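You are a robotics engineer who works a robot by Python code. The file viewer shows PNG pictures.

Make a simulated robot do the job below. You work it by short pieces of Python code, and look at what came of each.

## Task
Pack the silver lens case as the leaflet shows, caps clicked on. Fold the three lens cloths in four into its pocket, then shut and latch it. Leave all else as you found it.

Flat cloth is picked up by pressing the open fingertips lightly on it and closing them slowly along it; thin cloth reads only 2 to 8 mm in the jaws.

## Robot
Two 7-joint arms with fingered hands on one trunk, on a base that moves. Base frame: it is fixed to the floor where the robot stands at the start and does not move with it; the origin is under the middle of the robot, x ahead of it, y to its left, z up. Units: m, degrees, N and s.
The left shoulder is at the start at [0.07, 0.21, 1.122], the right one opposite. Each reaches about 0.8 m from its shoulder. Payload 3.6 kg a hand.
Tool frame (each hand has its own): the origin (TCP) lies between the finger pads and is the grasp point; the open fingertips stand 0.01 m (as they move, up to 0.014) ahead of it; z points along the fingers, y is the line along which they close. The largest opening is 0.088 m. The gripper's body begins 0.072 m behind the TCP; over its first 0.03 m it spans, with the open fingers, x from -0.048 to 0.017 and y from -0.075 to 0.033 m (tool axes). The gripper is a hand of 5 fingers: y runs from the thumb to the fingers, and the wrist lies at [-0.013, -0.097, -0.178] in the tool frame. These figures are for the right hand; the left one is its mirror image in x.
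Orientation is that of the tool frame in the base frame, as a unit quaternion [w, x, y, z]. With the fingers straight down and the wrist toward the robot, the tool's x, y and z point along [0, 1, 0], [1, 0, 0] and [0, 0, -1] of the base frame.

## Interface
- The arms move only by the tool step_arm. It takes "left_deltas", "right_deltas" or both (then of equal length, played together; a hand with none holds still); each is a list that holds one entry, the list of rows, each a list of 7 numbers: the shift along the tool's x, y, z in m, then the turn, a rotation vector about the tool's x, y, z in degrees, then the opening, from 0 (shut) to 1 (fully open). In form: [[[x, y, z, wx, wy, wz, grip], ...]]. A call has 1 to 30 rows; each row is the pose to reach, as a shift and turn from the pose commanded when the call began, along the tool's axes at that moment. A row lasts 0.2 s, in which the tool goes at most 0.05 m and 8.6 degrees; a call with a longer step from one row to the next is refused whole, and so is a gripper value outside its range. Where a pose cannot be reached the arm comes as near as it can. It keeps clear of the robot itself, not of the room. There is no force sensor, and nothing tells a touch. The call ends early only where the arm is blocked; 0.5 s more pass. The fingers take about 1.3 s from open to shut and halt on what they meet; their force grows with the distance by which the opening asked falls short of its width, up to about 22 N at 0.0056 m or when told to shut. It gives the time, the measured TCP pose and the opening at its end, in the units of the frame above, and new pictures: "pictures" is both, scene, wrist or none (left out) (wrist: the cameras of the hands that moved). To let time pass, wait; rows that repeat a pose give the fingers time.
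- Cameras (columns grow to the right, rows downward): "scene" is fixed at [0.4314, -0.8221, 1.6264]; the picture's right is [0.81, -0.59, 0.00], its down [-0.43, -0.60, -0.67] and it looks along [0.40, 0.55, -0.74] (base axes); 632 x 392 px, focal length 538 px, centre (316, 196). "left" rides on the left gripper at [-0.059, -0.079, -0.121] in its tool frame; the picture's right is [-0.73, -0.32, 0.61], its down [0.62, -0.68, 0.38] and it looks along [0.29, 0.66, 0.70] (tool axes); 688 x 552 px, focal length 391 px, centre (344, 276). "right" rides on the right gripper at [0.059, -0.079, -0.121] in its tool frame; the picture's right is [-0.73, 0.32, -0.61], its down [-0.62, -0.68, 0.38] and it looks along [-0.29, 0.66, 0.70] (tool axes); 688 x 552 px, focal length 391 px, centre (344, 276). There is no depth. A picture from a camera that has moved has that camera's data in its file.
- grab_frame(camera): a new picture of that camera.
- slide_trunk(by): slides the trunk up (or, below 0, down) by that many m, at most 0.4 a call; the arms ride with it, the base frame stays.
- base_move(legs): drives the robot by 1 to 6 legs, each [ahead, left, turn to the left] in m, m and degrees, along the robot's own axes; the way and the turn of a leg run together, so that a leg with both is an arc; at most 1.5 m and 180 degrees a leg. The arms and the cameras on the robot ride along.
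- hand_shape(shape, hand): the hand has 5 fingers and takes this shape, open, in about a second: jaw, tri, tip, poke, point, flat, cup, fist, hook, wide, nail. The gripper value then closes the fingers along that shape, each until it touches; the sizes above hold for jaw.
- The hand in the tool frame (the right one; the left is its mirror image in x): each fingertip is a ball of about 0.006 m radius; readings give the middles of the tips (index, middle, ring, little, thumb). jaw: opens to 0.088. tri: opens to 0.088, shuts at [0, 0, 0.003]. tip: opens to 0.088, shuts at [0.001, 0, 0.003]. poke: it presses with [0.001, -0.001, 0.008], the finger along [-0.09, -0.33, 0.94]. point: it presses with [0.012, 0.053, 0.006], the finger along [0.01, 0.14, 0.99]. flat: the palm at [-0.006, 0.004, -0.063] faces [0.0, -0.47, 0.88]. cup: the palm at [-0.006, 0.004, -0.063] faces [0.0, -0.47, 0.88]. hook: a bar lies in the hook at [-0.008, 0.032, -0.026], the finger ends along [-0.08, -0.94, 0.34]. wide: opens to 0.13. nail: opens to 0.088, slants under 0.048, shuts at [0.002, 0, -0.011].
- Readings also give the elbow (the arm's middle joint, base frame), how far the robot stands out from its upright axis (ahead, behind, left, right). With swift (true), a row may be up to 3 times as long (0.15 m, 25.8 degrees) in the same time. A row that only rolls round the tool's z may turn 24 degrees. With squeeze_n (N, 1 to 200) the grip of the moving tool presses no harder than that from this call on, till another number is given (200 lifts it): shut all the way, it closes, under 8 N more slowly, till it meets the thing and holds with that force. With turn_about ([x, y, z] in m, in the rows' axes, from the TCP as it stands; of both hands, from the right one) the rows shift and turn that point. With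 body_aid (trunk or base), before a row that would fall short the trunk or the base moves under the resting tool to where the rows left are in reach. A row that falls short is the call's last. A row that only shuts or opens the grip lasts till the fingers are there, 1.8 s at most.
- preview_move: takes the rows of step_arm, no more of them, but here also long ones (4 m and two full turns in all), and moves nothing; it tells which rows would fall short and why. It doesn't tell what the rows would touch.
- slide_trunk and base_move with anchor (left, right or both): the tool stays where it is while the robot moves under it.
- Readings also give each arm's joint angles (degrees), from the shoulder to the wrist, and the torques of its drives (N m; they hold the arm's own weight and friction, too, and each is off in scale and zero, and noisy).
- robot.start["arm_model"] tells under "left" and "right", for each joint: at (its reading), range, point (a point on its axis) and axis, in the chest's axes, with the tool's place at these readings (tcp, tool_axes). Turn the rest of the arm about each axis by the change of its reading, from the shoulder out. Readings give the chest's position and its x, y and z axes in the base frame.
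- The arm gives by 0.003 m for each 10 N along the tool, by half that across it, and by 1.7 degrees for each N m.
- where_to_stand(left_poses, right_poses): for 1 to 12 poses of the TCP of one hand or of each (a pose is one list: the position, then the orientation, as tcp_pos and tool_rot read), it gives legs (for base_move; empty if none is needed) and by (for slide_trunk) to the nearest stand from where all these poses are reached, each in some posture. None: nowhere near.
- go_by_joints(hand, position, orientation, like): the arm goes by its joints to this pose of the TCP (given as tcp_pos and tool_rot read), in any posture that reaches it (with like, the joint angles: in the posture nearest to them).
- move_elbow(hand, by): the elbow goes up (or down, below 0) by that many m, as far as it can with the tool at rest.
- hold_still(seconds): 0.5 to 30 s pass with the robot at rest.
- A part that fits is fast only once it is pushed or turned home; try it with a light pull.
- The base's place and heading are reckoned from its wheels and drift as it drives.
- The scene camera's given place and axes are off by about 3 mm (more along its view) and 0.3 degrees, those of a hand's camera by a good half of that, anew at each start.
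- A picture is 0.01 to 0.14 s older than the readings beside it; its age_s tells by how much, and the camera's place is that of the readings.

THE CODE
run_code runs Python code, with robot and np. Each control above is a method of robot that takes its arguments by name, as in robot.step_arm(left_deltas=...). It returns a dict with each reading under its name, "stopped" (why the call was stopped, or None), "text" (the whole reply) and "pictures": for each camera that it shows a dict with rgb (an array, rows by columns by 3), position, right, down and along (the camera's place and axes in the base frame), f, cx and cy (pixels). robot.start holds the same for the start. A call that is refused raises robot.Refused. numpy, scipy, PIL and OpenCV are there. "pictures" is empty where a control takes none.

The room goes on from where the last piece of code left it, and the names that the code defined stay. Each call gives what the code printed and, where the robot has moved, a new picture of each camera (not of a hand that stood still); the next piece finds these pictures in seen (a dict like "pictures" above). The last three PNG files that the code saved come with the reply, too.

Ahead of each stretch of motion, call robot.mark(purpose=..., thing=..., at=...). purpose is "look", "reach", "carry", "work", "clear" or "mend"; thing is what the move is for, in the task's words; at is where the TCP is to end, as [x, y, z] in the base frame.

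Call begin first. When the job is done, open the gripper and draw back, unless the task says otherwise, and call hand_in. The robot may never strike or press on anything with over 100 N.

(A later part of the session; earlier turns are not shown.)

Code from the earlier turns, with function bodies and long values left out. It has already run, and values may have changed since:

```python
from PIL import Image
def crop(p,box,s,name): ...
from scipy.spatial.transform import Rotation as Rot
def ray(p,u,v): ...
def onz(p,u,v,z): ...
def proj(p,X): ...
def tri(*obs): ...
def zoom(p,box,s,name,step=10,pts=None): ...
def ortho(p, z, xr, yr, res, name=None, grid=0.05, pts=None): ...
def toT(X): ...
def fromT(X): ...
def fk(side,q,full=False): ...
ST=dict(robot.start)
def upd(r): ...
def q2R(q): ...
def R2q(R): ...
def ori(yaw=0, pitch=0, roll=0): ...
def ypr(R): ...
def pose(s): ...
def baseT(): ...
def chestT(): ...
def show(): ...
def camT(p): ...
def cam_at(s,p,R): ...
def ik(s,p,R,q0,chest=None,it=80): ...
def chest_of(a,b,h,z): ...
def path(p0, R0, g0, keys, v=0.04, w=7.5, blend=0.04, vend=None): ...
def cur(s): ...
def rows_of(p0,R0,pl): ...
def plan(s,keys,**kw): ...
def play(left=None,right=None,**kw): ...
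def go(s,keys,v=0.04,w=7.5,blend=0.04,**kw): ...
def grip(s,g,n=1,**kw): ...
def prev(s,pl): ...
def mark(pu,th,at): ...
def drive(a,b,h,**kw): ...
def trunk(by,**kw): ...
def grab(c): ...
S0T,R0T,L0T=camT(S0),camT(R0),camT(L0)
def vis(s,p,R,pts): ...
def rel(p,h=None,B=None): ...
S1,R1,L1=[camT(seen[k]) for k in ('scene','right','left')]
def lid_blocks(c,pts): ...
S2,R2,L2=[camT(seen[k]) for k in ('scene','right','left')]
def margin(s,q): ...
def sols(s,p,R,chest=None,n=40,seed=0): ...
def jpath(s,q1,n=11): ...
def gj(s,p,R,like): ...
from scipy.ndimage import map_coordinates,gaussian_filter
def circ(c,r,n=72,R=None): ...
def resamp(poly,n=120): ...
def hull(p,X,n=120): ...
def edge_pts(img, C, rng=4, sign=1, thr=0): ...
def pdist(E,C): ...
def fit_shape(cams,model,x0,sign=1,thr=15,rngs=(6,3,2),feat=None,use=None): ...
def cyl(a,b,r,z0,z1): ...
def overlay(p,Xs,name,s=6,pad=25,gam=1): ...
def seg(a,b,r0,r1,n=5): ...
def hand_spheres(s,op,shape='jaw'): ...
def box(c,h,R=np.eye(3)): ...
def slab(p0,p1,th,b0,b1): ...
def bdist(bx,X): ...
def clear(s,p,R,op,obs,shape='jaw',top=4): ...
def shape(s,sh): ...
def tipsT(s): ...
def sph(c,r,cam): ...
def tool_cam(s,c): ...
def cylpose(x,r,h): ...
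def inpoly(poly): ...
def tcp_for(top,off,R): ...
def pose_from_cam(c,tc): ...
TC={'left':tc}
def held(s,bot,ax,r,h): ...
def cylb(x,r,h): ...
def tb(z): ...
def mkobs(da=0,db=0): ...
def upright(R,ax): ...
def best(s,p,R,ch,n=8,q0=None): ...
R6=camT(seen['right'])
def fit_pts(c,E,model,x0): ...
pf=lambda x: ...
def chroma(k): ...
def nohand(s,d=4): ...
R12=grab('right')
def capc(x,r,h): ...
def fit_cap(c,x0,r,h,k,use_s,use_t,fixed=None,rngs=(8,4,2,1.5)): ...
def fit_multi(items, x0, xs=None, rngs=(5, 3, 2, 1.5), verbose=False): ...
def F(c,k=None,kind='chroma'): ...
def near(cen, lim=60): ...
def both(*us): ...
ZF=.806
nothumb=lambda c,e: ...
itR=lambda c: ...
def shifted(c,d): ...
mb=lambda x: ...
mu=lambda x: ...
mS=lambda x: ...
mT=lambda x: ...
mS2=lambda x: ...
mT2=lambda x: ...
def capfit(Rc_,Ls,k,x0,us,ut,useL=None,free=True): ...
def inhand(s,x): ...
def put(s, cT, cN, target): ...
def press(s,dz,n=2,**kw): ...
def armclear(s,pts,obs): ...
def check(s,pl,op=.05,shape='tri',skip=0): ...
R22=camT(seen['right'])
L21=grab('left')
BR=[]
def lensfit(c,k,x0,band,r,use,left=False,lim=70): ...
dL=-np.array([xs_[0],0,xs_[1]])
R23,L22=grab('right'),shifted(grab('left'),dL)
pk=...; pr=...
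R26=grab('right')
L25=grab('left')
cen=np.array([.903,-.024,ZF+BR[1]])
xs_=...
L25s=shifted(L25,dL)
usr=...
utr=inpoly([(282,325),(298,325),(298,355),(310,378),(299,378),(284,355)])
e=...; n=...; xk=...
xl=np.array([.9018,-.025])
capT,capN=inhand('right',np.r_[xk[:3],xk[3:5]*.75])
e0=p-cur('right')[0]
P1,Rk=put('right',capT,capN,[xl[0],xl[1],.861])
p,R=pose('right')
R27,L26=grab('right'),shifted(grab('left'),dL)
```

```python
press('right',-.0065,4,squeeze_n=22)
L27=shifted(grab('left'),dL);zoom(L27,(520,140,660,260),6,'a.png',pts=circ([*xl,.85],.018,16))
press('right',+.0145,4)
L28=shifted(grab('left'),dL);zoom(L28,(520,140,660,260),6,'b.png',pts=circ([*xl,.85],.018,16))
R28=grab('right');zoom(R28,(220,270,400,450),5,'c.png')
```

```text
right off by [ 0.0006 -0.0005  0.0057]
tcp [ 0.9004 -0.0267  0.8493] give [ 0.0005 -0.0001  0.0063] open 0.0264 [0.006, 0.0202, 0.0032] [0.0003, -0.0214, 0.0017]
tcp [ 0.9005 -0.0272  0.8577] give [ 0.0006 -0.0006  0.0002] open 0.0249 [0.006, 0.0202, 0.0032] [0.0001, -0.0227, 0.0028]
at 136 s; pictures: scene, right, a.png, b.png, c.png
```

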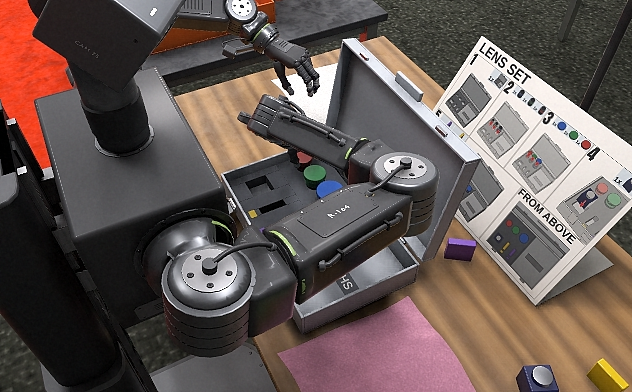

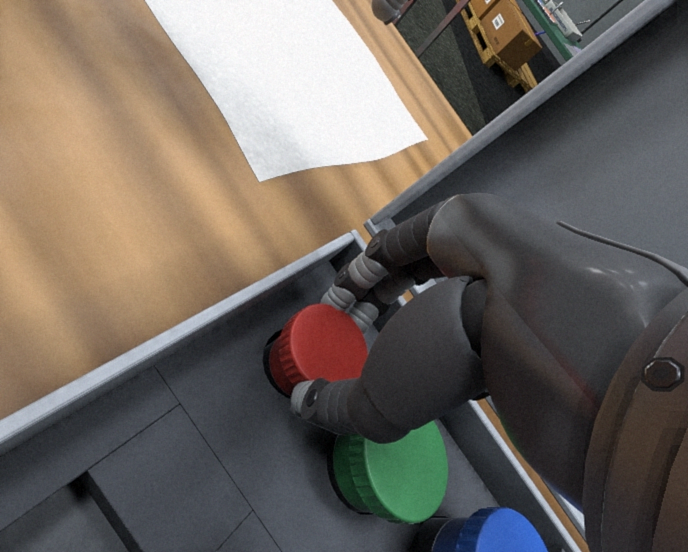

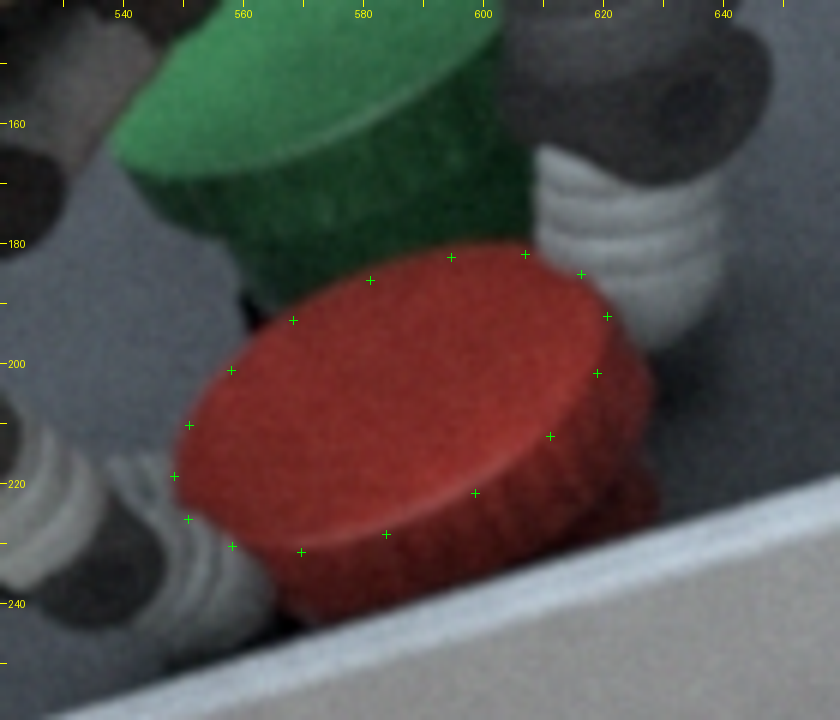

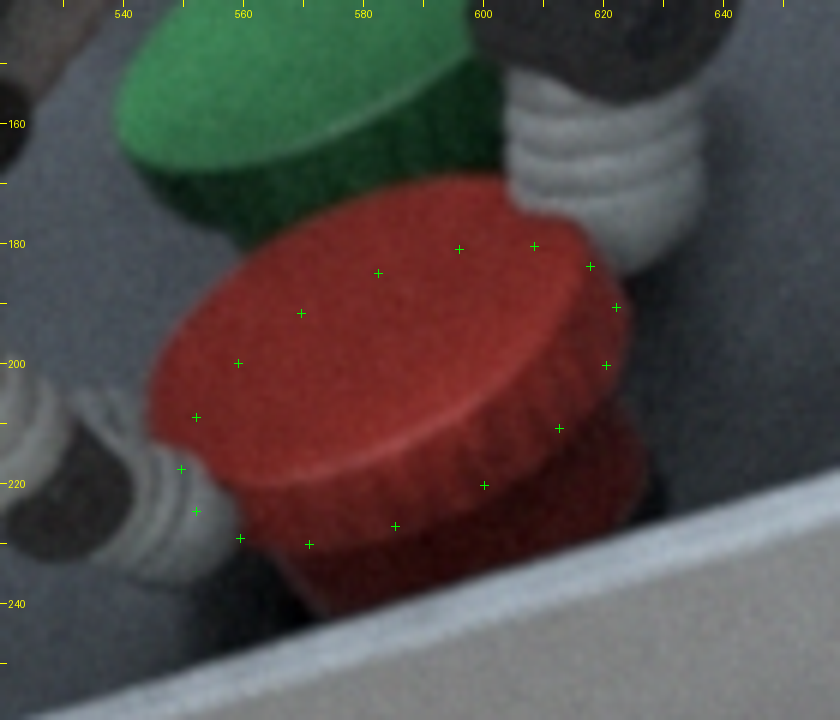

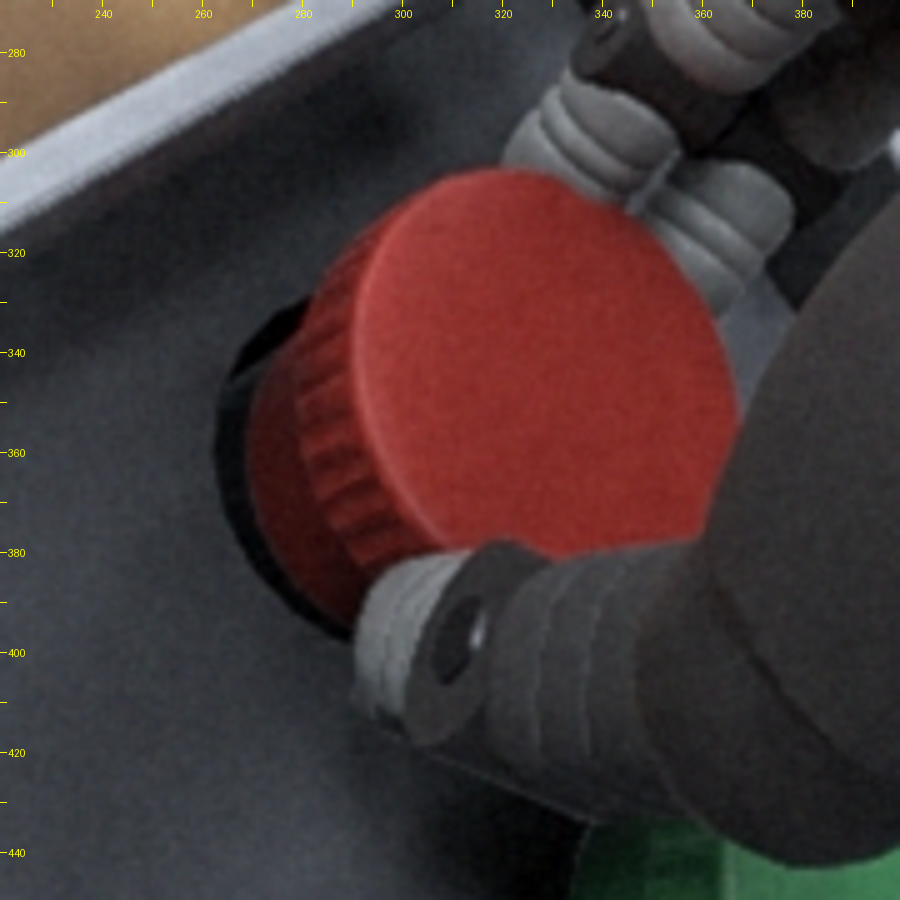

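```python
press('right',-.008,3)
def boxpts(a,b,yaw,la,lb,z0,z1):
    c,s=np.cos(yaw),np.sin(yaw);return np.array([[a+c*u-s*v,b+s*u+c*v,z] for z in (z0,z1) for u,v in ((la/2,lb/2),(-la/2,lb/2),(-la/2,-lb/2),(la/2,-lb/2))])
ortho(S0T,.83,(.72,.86),(-.2,.03),.0002,'a.png',.02)
ortho(L0T,.83,(.72,.86),(-.2,.03),.0002,'b.png',.02)
zoom(R6,(100,240,340,390),5,'c.png')
```

```text
tcp [ 0.9004 -0.027   0.8506] give [ 0.0005 -0.0004  0.0011] open 0.0249 [0.006, 0.0202, 0.0032] [0.0001, -0.0227, 0.0028]
at 137 s; pictures: scene, right, a.png, b.png, c.png
```

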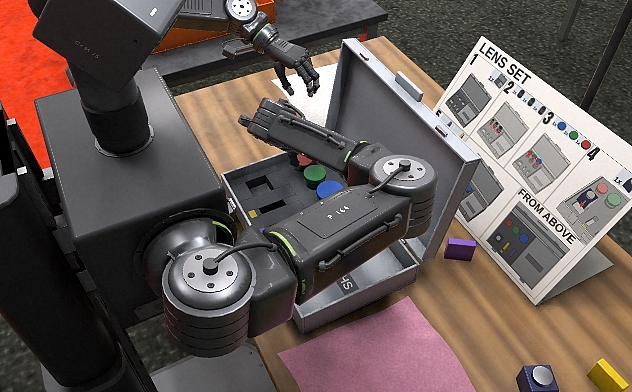

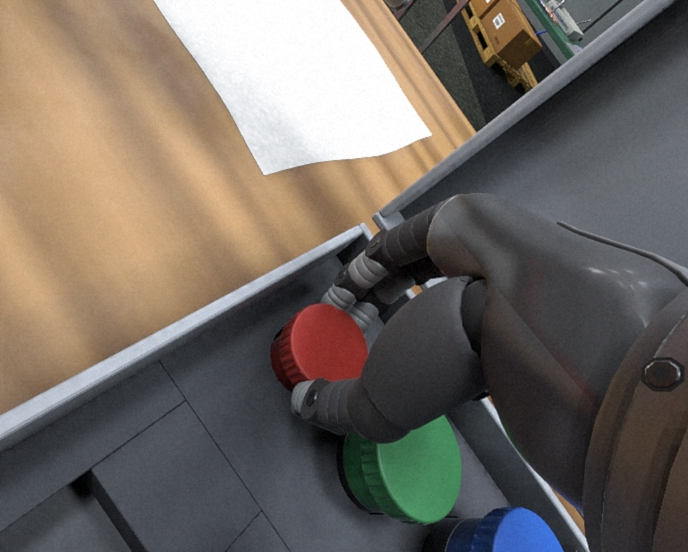

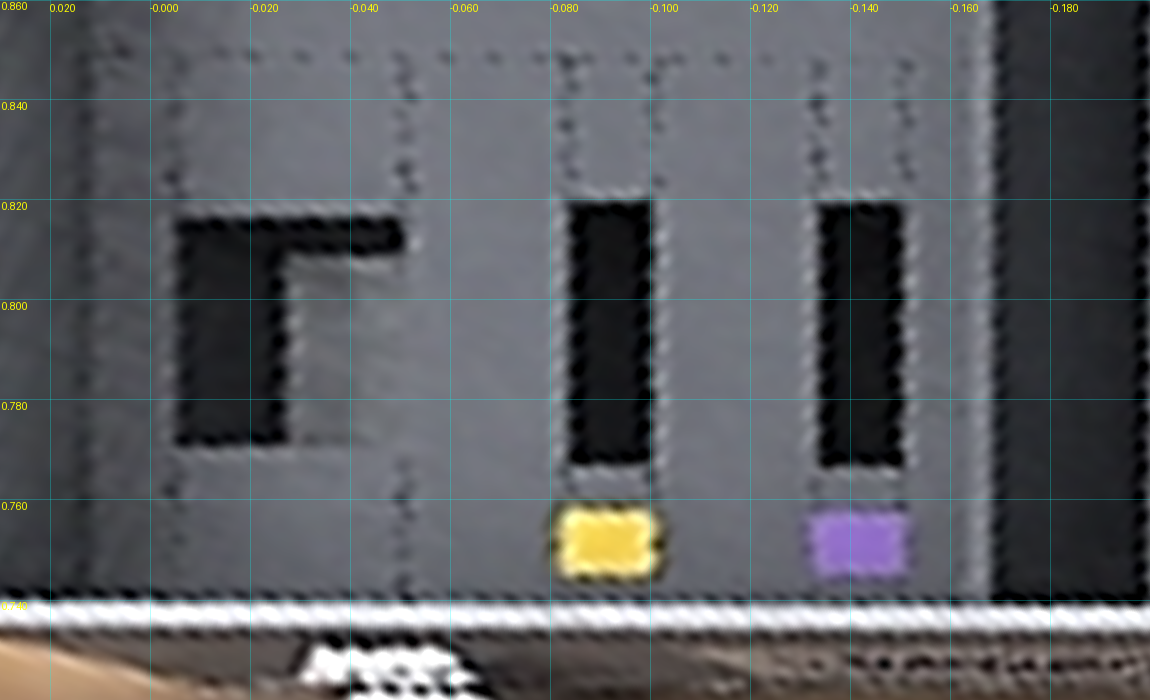

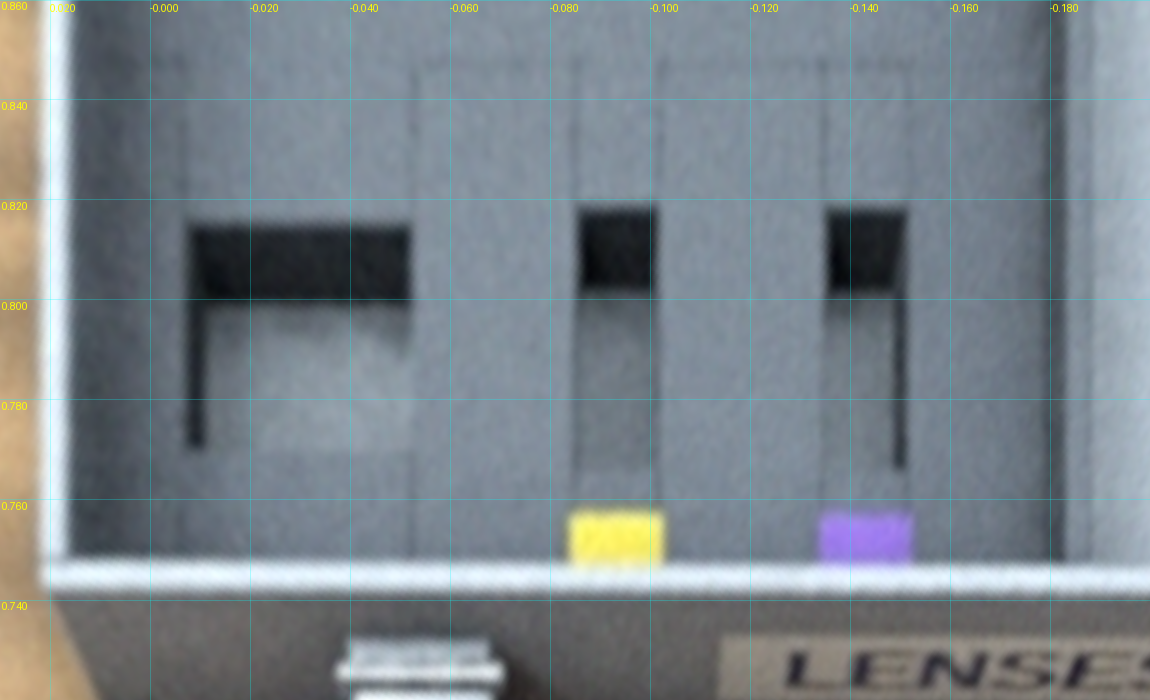

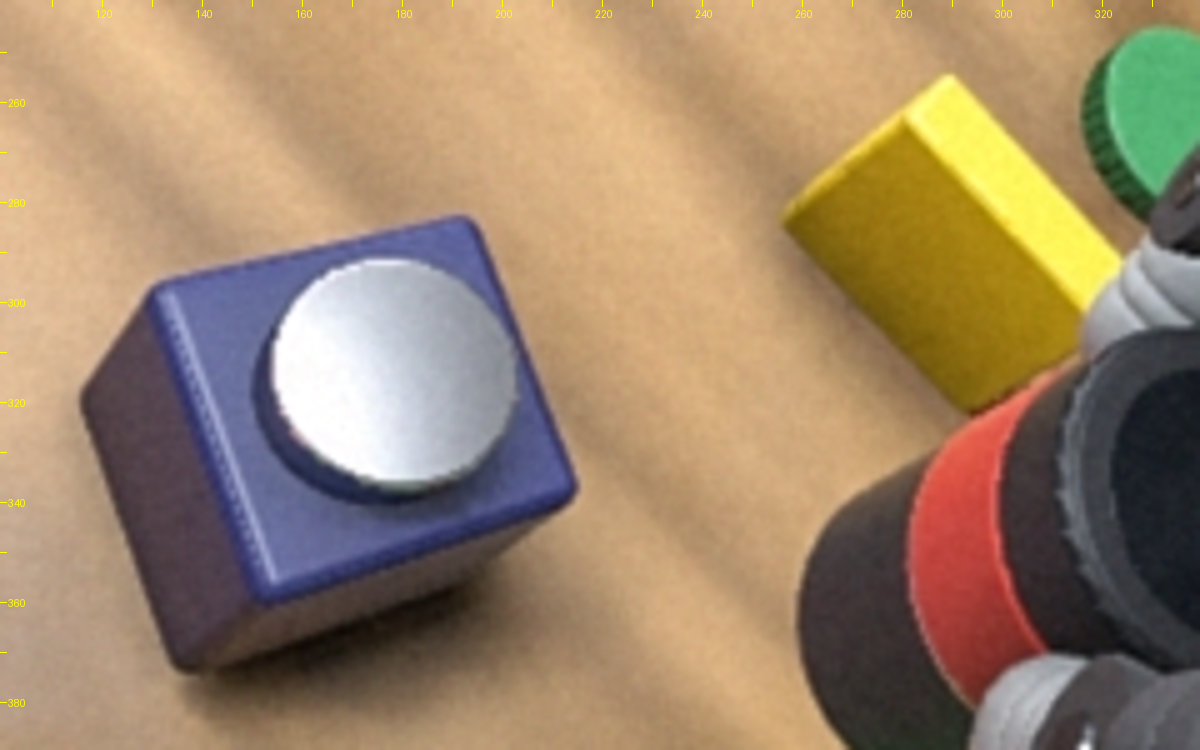

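```python
def rbox(a,b,yaw,la,lb,z0,z1,rr=.0012,Q=None):
    d=np.array([[x,y,z] for x in (-1,0,1) for y in (-1,0,1) for z in (-1,0,1) if (x,y,z)!=(0,0,0)],float);d/=np.linalg.norm(d,axis=1)[:,None]
    B=boxpts(0,0,yaw,la-2*rr,lb-2*rr,rr,z1-z0-rr);X=(B[:,None]+rr*d[None]).reshape(-1,3)
    if Q is not None: X=X@Q.T
    return X+[a,b,z0]
mB=lambda x:rbox(x[0],x[1],x[2],x[3],x[4],.8,x[5])
xB,e,n=fit_multi([(R6,F(R6,2),1,8,mB,None)],[1.017,-.607,np.radians(-30),.042,.042,.85],xs=[1e-3,1e-3,.03,1e-3,1e-3,1e-3],rngs=(10,6,3,2));print('block',xB,np.degrees(xB[2]),e,n)
overlay(R6,[mB(xB),boxpts(*xB[:5],xB[5],xB[5])],'a.png')
xkn,e,n=fit_multi([(R6,F(R6,0,'br'),1,20,lambda x:circ([xB[0],xB[1],x[0]],x[1]),None)],[.858,.014],rngs=(8,4,2));print('knob',xkn,e,n)
def pf_(c):
    im=c['rgb'].astype(float);return gaussian_filter((-(im[...,2]-im[...,1])/(im.sum(2)+25)*400)[...,None],(.6,.6,0))
print(onz(R12,223,143,.8),onz(R12,314,174,.8))
xP,e,n=fit_multi([(R12,pf_(R12),1,8,mB,None)],[1.05,-.335,np.radians(-42),.05,.013,.85],xs=[1e-3,1e-3,.03,1e-3,1e-3,1e-3],rngs=(25,15,8,4,2));print('purple',xP,np.degrees(xP[2]),e,n)
overlay(R12,[mB(xP),boxpts(*xP[:5],xP[5],xP[5])],'b.png')
def yf_(c):
    im=c['rgb'].astype(float);return gaussian_filter((im[...,2]/(im.sum(2)+25)*400)[...,None],(.6,.6,0))
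xY,e,n=fit_multi([(R2,yf_(R2),1,8,mB,None),(R1,yf_(R1),1,8,mB,None)],[1.108,-.655,np.radians(88),.05,.013,.85],xs=[1e-3,1e-3,.03,1e-3,1e-3,1e-3],rngs=(6,4,2));print('yellow',xY,np.degrees(xY[2]),e,n)
overlay(R2,[mB(xY),boxpts(*xY[:5],xY[5],xY[5])],'c.png')
```

```text
block [ 1.026  -0.6073 -0.4347  0.0456  0.0467  0.8099] -24.90829043631101 0.09 [160]
a.png box [103, 256, 240, 386] scale 6
knob [0.8574 0.0161] 0.0 [1]
[ 1.0397 -0.3386  0.8   ] [ 1.0787 -0.368   0.8   ]
purple [ 1.0609 -0.3492 -0.6381  0.0482  0.0126  0.8468] -36.55927301326777 0.12 [156]
b.png box [196, 16, 396, 199] scale 5.5
yellow [ 1.1085 -0.6513  1.5623  0.0483  0.0116  0.8504] 89.51528621035732 0.32 [153, 147]
c.png box [203, 324, 304, 399] scale 6
at 137 s; pictures: a.png, b.png, c.png
```

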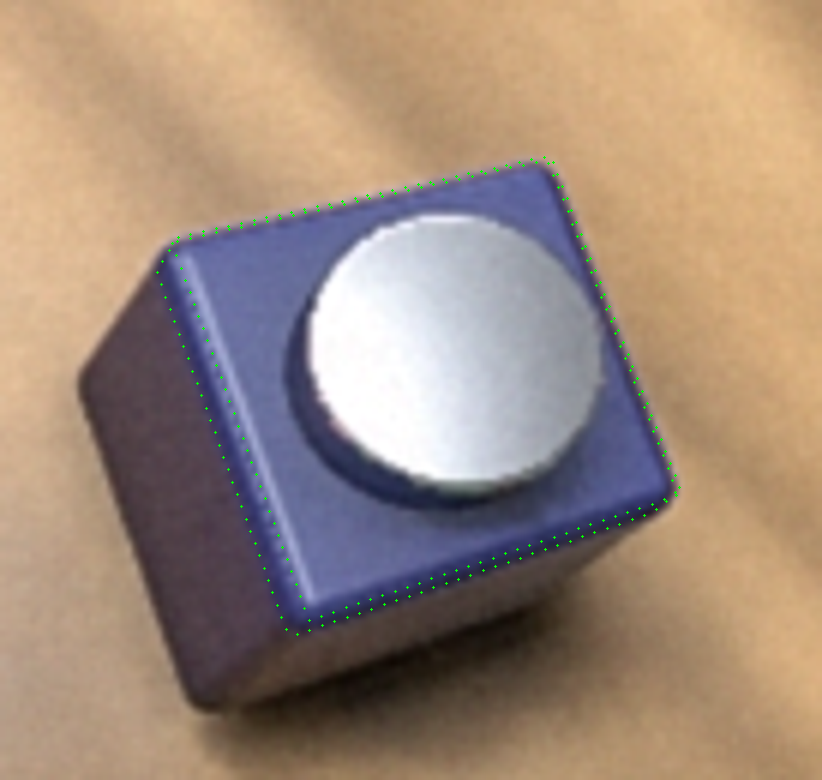

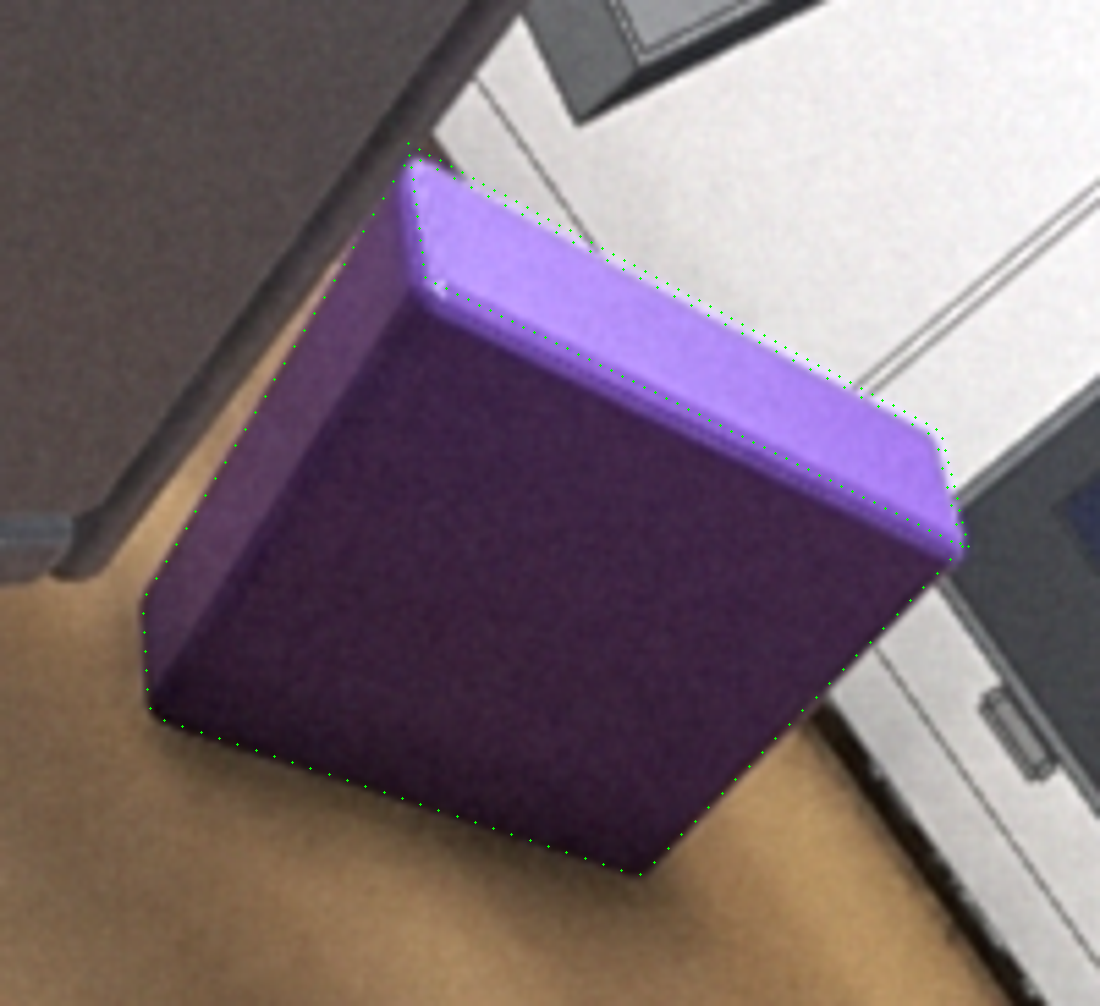

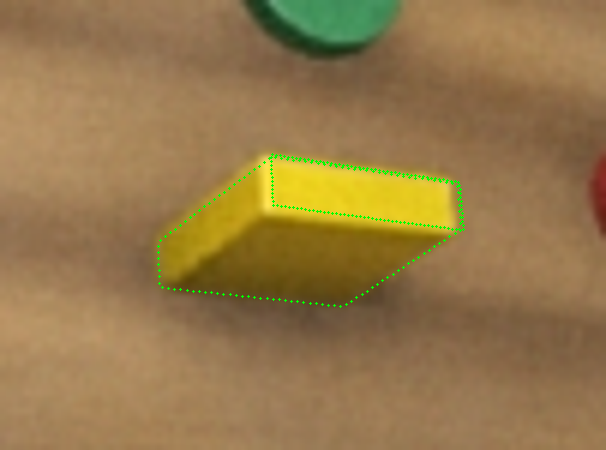

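```python
def rf_(c): return gaussian_filter(c['rgb'].astype(float)[...,:1],(.6,.6,0))
xB,e,n=fit_multi([(R6,rf_(R6),1,12,mB,None)],[1.015,-.607,np.radians(-25),.041,.041,.846],xs=[1e-3,1e-3,.03,1e-3,1e-3,1e-3],rngs=(10,6,3,2));print('block',xB,np.degrees(xB[2]),e,n)
overlay(R6,[mB(xB),boxpts(*xB[:5],xB[5],xB[5]),circ([xB[0],xB[1],xB[5]+.008],.0135)],'a.png')
p26,R26r=pose_from_cam(R26,TC['right'])
def ontoolx(c,u,v,p,R,x):
    o,d=ray(c,u,v);o=R.T@(o-p);d=R.T@d;return o+d*(x-o[0])/d[0]
for nm,uv in (('tip',(537,214)),('dip',(518,210)),('pip',(487,191)),('mcp',(452,120))): print(nm,ontoolx(L25s,*uv,p26,R26r,.0075))
for nm,uv in (('ttip',(608,155)),('tip joint',(618,122)),('t2',(600,70)),('t3',(560,30))): print(nm,ontoolx(L25s,*uv,p26,R26r,.0))
zoom(L25s,(410,0,660,250),4,'b.png')
```

```text
block [ 1.0106 -0.6063 -0.4368  0.0409  0.0365  0.8459] -25.02593948938979 0.07 [136]
a.png box [90, 256, 238, 393] scale 6
tip [0.0075 0.0217 0.0049]
dip [ 0.0075  0.0279 -0.0038]
pip [ 0.0075  0.0343 -0.0239]
mcp [ 0.0075  0.0275 -0.0654]
ttip [ 0.     -0.0198  0.0033]
tip joint [ 0.     -0.0297 -0.0092]
t2 [-0.     -0.0327 -0.0367]
t3 [ 0.     -0.0268 -0.0629]
at 137 s; pictures: a.png, b.png
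```

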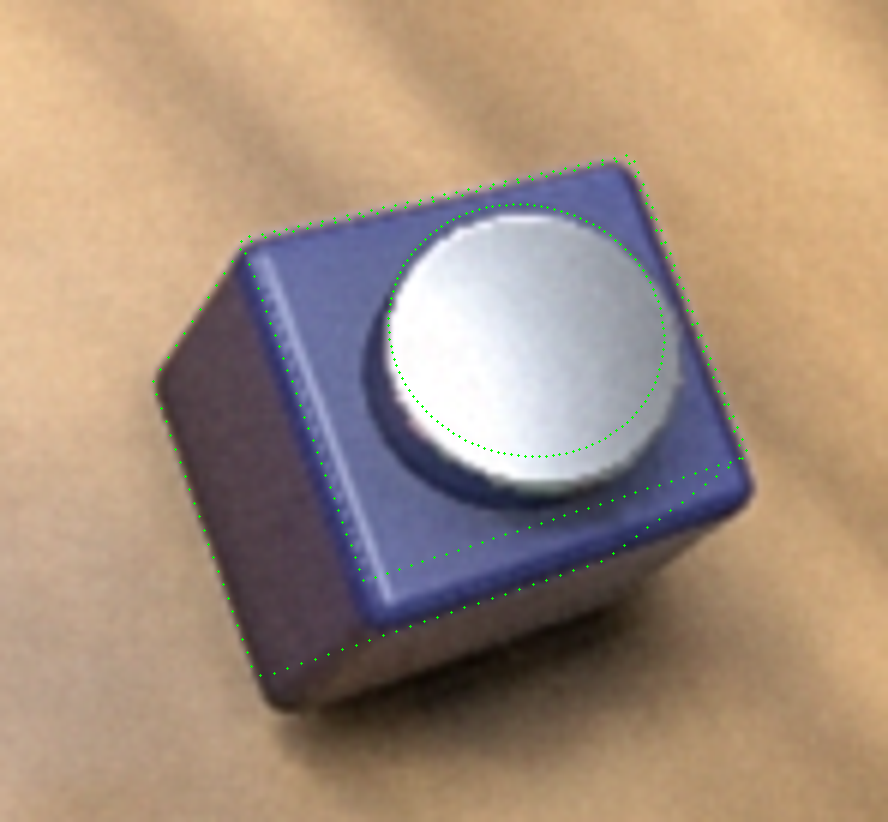

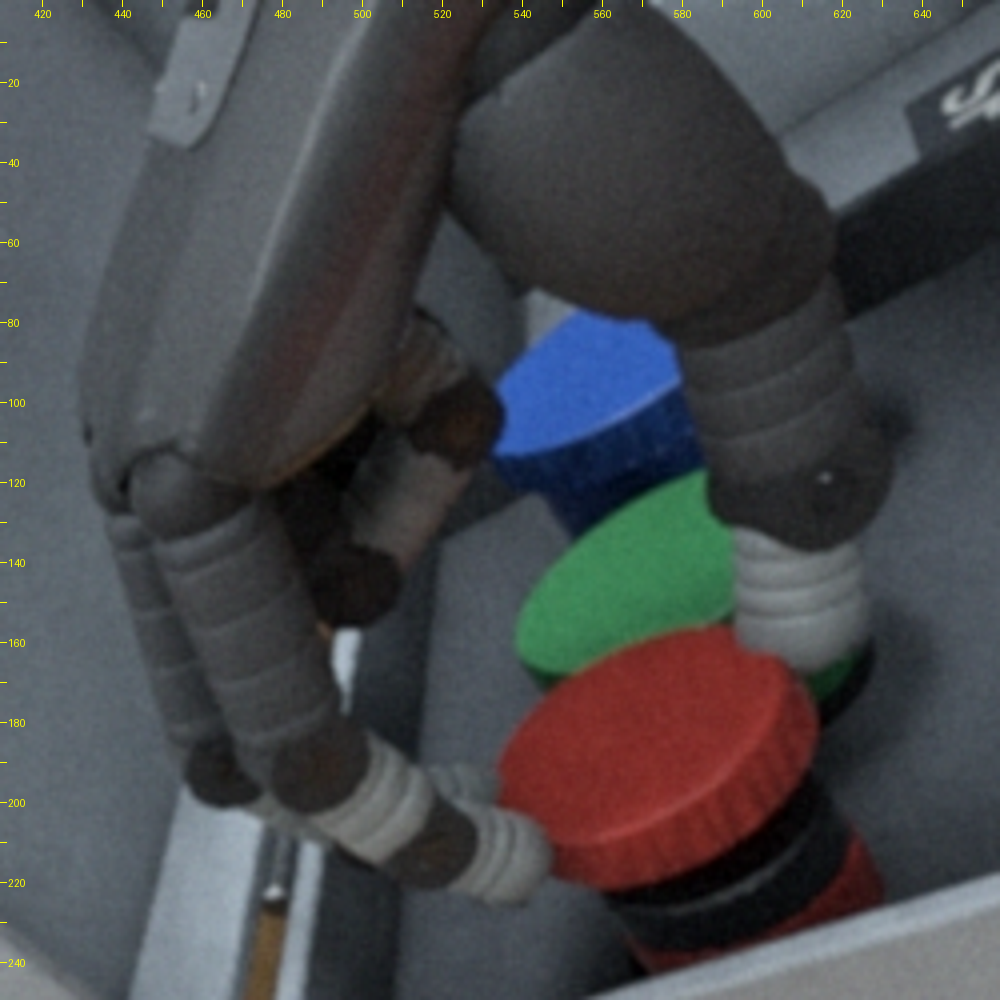

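```python
pc,Rc=cur('right')
mark('clear','red cap',pc+[0,0,.03])
grip('right',.48)
Rbk=ori(-25,6);pbk=np.array([1.0105,-.6085,.8405])
pr=plan('right',[(pc+[0,0,.04],Rc,.48),([.895,-.12,.905],ori(36),.6),([.90,-.28,.895],ori(55)),([.905,-.42,.895],ori(50)),([.985,-.59,.905],ori(-12,4),.7),(pbk+[0,0,.048],Rbk,.7)],blend=.05)
if check('right',pr+[(pbk,Rbk,.5)],skip=2):
    mark('reach','block with the silver knob',pbk)
    play(right=pr);show()
```

```text
every row is in reach | hand (0.022, 'fingers', 'lidR') | arm (0.048, 'lidR') | margin 1.0 end q [  97.   78. -120.  116.   33.  -57.   88.] elbow [ 0.68 -0.72  1.12]
left [0.9606 0.0998 0.9207] ypr [-58.6  22.1   0.1] open 0.0438 tri q [119.4, 92.0, -132.0, 108.2, 141.7, -42.7, -72.6] elb [0.608 0.296 1.112]
right [ 1.0113 -0.6099  0.8879] ypr [-24.9   6.1   0.1] open 0.0626 tri q [106.5, 80.2, -121.4, 119.9, 40.6, -62.0, 81.3] elb [ 0.664 -0.73   1.13 ]
base [ 0.5212 -0.2196 -0.05  ] chest z 1.123 t 144.4 stopped None
at 144 s; pictures: scene, right
```

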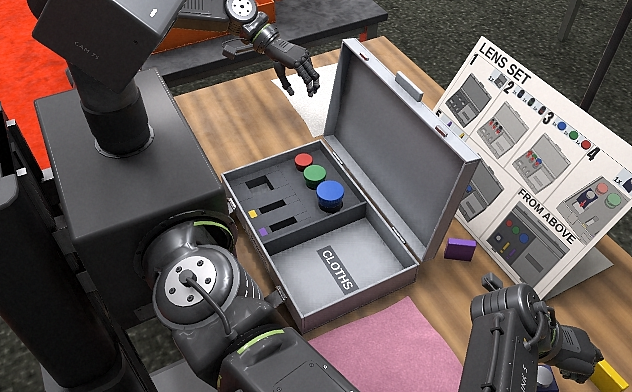

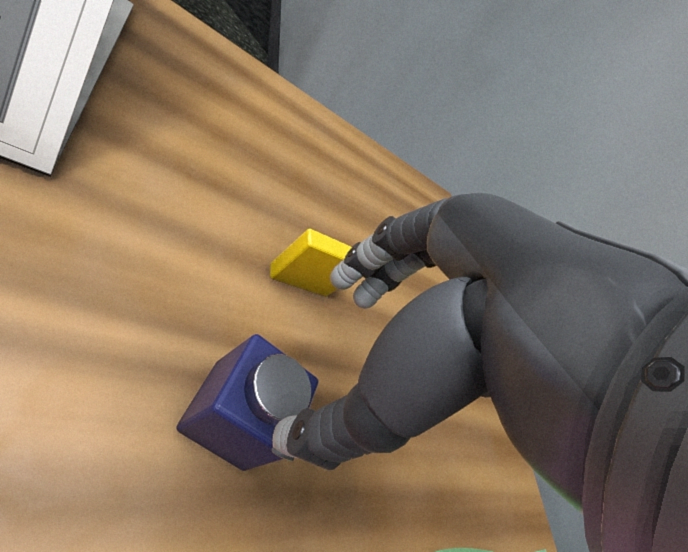

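```python
R29=camT(seen['right'])
mB=lambda x:rbox(x[0],x[1],x[2],x[3],x[3],.8,x[4],.002)
ub=lambda c,e:~((e[:,0]>268)&(e[:,1]>400))&~((e[:,0]>278)&(e[:,0]<312)&(e[:,1]<375))
xB,e,n=fit_multi([(R29,rf_(R29),1,12,mB,ub)],[1.0105,-.6085,np.radians(-25),.041,.846],xs=[1e-3,1e-3,.03,1e-3,1e-3],rngs=(10,6,3,2));print('block',xB,np.degrees(xB[2]),e,n)
overlay(R29,[mB(xB),boxpts(*xB[:4],xB[3],xB[4],xB[4])],'a.png')
```

```text
block [ 1.0072 -0.6098 -0.4412  0.0417  0.8446] -25.280549318910563 0.06 [112]
a.png box [150, 305, 345, 495] scale 5.641
at 144 s; pictures: a.png
```

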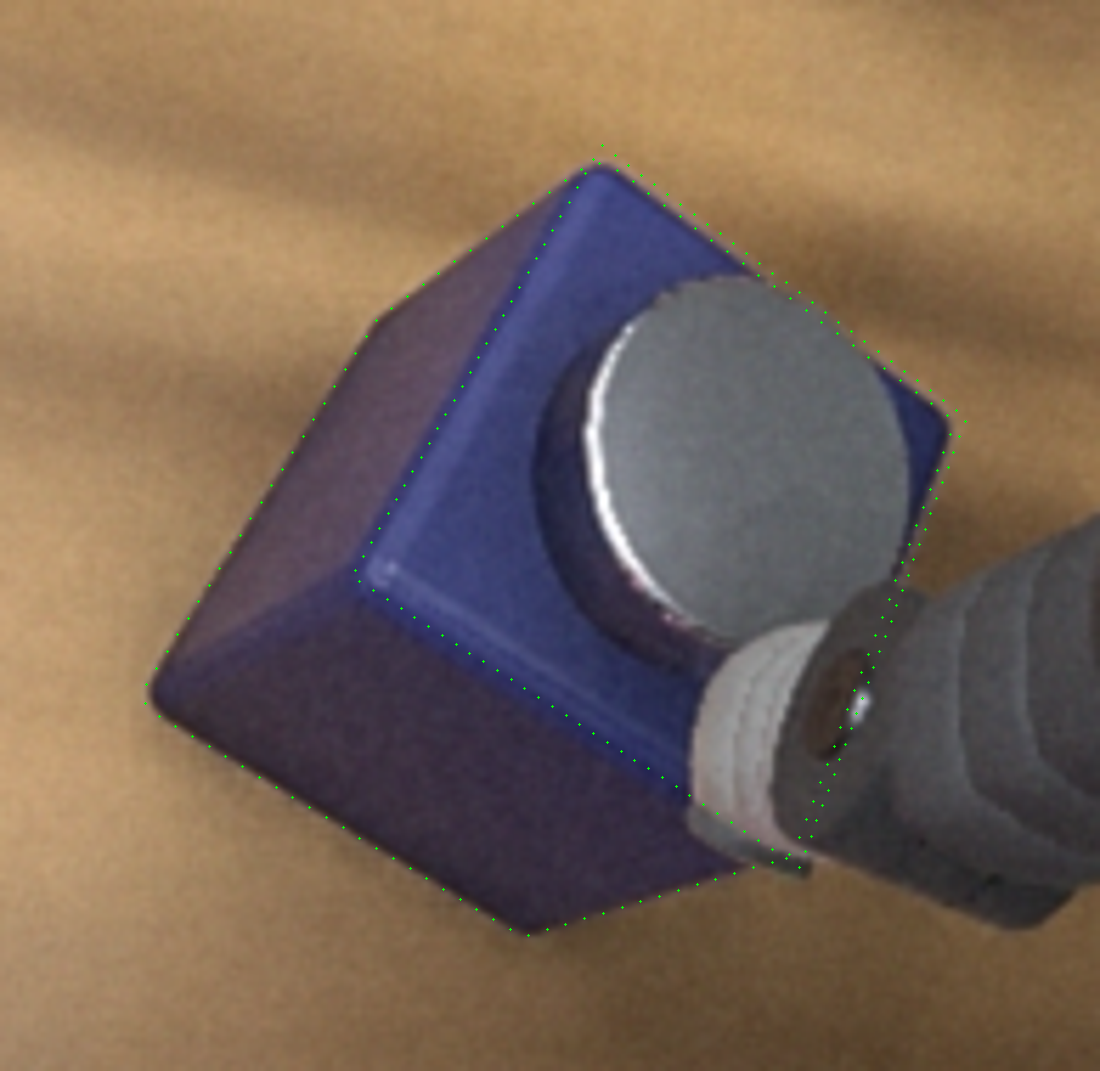

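```python
p,R=pose('right');e0=p-cur('right')[0]
Rbk=ori(np.degrees(xB[2]),6);pbk=np.array([xB[0],xB[1],.8393])-Rbk@np.array([.0005,.002,0])-e0
go('right',[(pbk+[0,0,.022],Rbk,.66),(pbk,Rbk,.62)],v=.018,blend=.008)
grip('right',0,squeeze_n=14);show();print(ST['right_fingertips'])
R30=grab('right');p30,R30r=pose('right');zoom(R30,(220,260,400,440),5.5,'a.png')
pc,Rc=cur('right')
Rk=ori(90,6);pk=np.array([.797,-.033,.893])
pr=plan('right',[(pc+[0,0,.05],),([.93,-.54,.905],ori(15,6)),([.88,-.40,.915],ori(62,6)),([.83,-.2,.915],ori(88,6)),(pk+[0,0,.02],Rk),(pk,Rk)],blend=.05)
check('right',pr+[(pk-[0,0,.048],Rk,0)],op=.045,skip=2)
```

```text
left [0.9607 0.0997 0.9207] ypr [-58.6  22.   -0. ] open 0.0438 tri q [119.3, 92.0, -132.0, 108.2, 141.7, -42.7, -72.6] elb [0.608 0.296 1.112]
right [ 1.0049 -0.6091  0.8393] ypr [-25.3   5.8  -0. ] open 0.0357 tri q [99.2, 78.2, -123.2, 118.3, 32.3, -58.3, 89.4] elb [ 0.674 -0.727  1.121]
base [ 0.5212 -0.2196 -0.05  ] chest z 1.1231 t 147.7 stopped None
[[0.0076, 0.0234, 0.0027], [-0.0072, 0.0227, 0.0032], [-0.0213, -0.0055, -0.0518], [-0.03, -0.0067, -0.0557], [0.0, -0.0285, 0.0033]]
every row is in reach | hand (0.0025, 'thumb', 'foam') | arm (0.057, 'lidR') | margin 2.9 end q [  86.    3. -108.  114.   53.  -37.   39.] elbow [ 0.89 -0.42  1.09]
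at 148 s; pictures: scene, right, a.png
```

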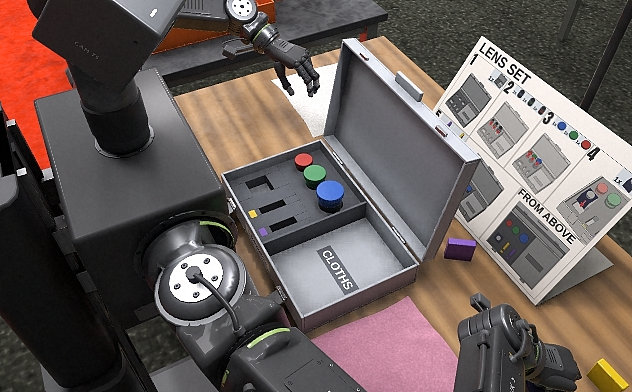

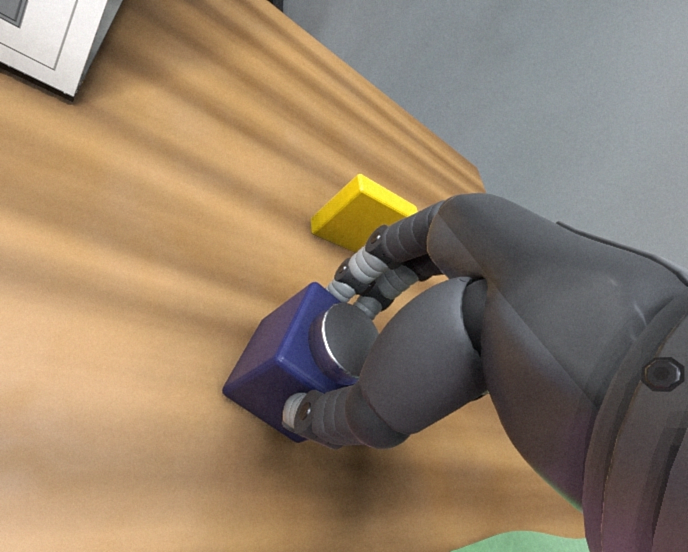

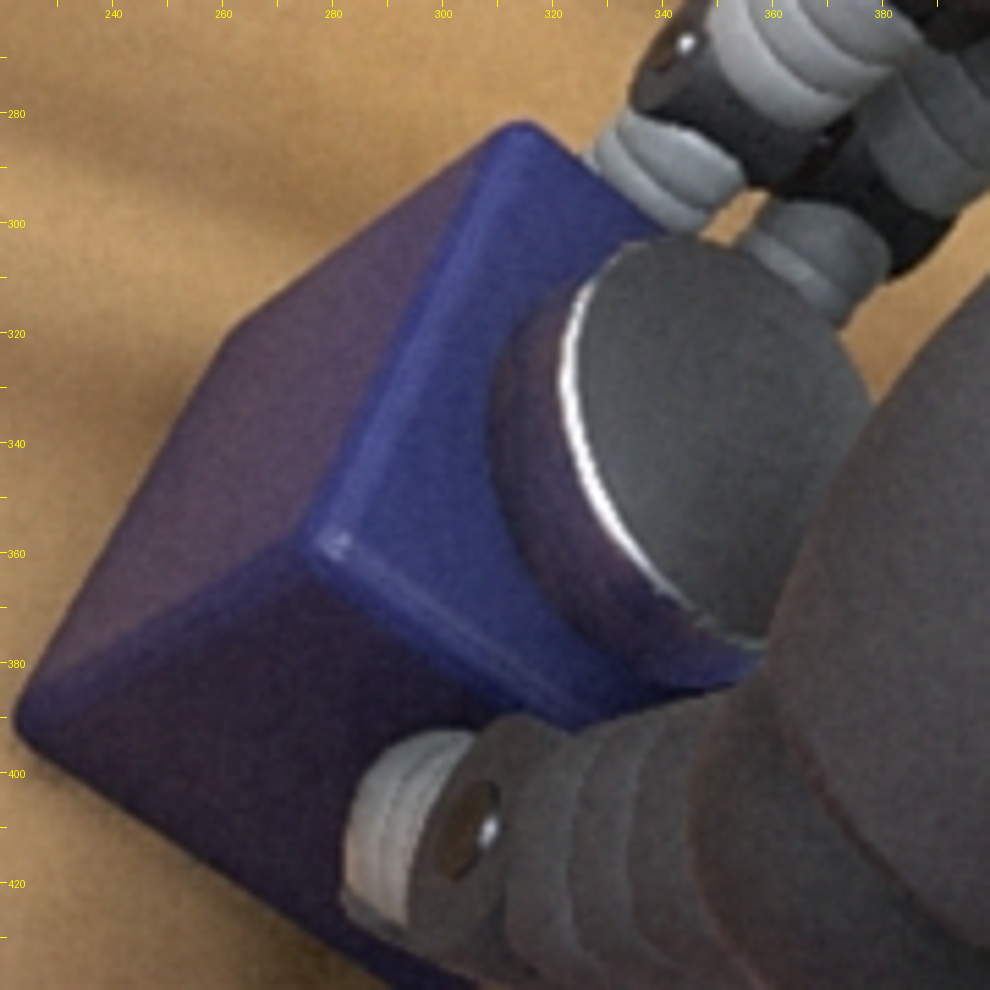

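```python
mark('carry','block with the silver knob',pk-[0,0,.048])
play(right=pr);show()
```

```text
left [0.961  0.1002 0.9204] ypr [-58.6  22.1   0.1] open 0.0438 tri q [119.6, 92.2, -131.6, 108.6, 141.0, -42.9, -71.7] elb [0.607 0.296 1.109]
right [ 0.797  -0.0336  0.8926] ypr [90.1  5.7  0.1] open 0.0354 tri q [91.4, 3.4, -102.5, 116.9, 60.9, -40.5, 37.0] elb [ 0.895 -0.422  1.122]
base [ 0.5212 -0.2196 -0.05  ] chest z 1.1204 t 153.2 stopped None
at 153 s; pictures: scene, right
```

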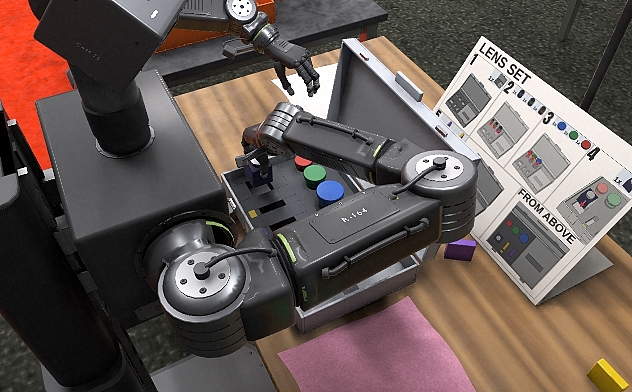

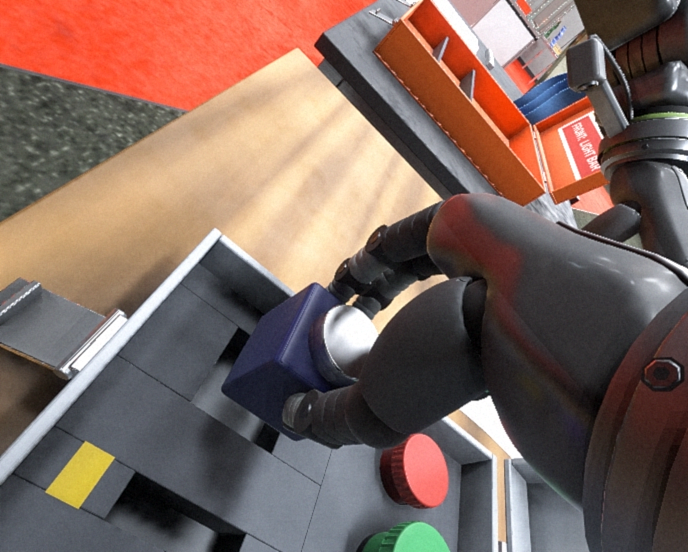

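```python
R31=camT(seen['right']);p,R=pose('right')
ortho(R31,.83,(.735,.865),(-.125,.02),.00014,'a.png',.01)
# the block in the hand: first as it stood on the table in the grip, then now
ub2=lambda c,e:(e[:,0]<327)&~((e[:,0]>281)&(e[:,1]>385)&(e[:,1]<428))&~((e[:,0]>300)&(e[:,1]>400))
mB0=lambda x:rbox(x[0],x[1],x[2],.0415,.0415,.8,.8448,.002)
x30,e,n=fit_multi([(R30,rf_(R30),1,10,mB0,ub2)],xB[:3],xs=[1e-3,1e-3,.03],rngs=(6,3,2));print(x30,np.degrees(x30[2]),e,n)
bB=R30r.T@(np.r_[x30[:2],.8]-p30);RB=R30r.T@Rot.from_euler('z',x30[2]).as_matrix()
def heldbox(s,b,Rb_,la,lb,h,rr=.002):
    p,R=pose(s);return rbox(0,0,0,la,lb,0,h,rr)@(R@Rb_).T+p+R@b
print('bottom now',p+R@bB,Rot.from_matrix(R@RB).as_euler('ZYX',degrees=True))
overlay(R31,[heldbox('right',bB,RB,.0415,.0415,.0448)],'b.png',gam=.6)
```

```text
[ 1.0051 -0.6089 -0.4436] -25.41806022832934 0.12 [86]
bottom now [ 0.7966 -0.0336  0.8533] [90.0161  0.1043  0.078 ]
b.png box [195, 255, 408, 467] scale 5.164
at 153 s; pictures: a.png, b.png
```

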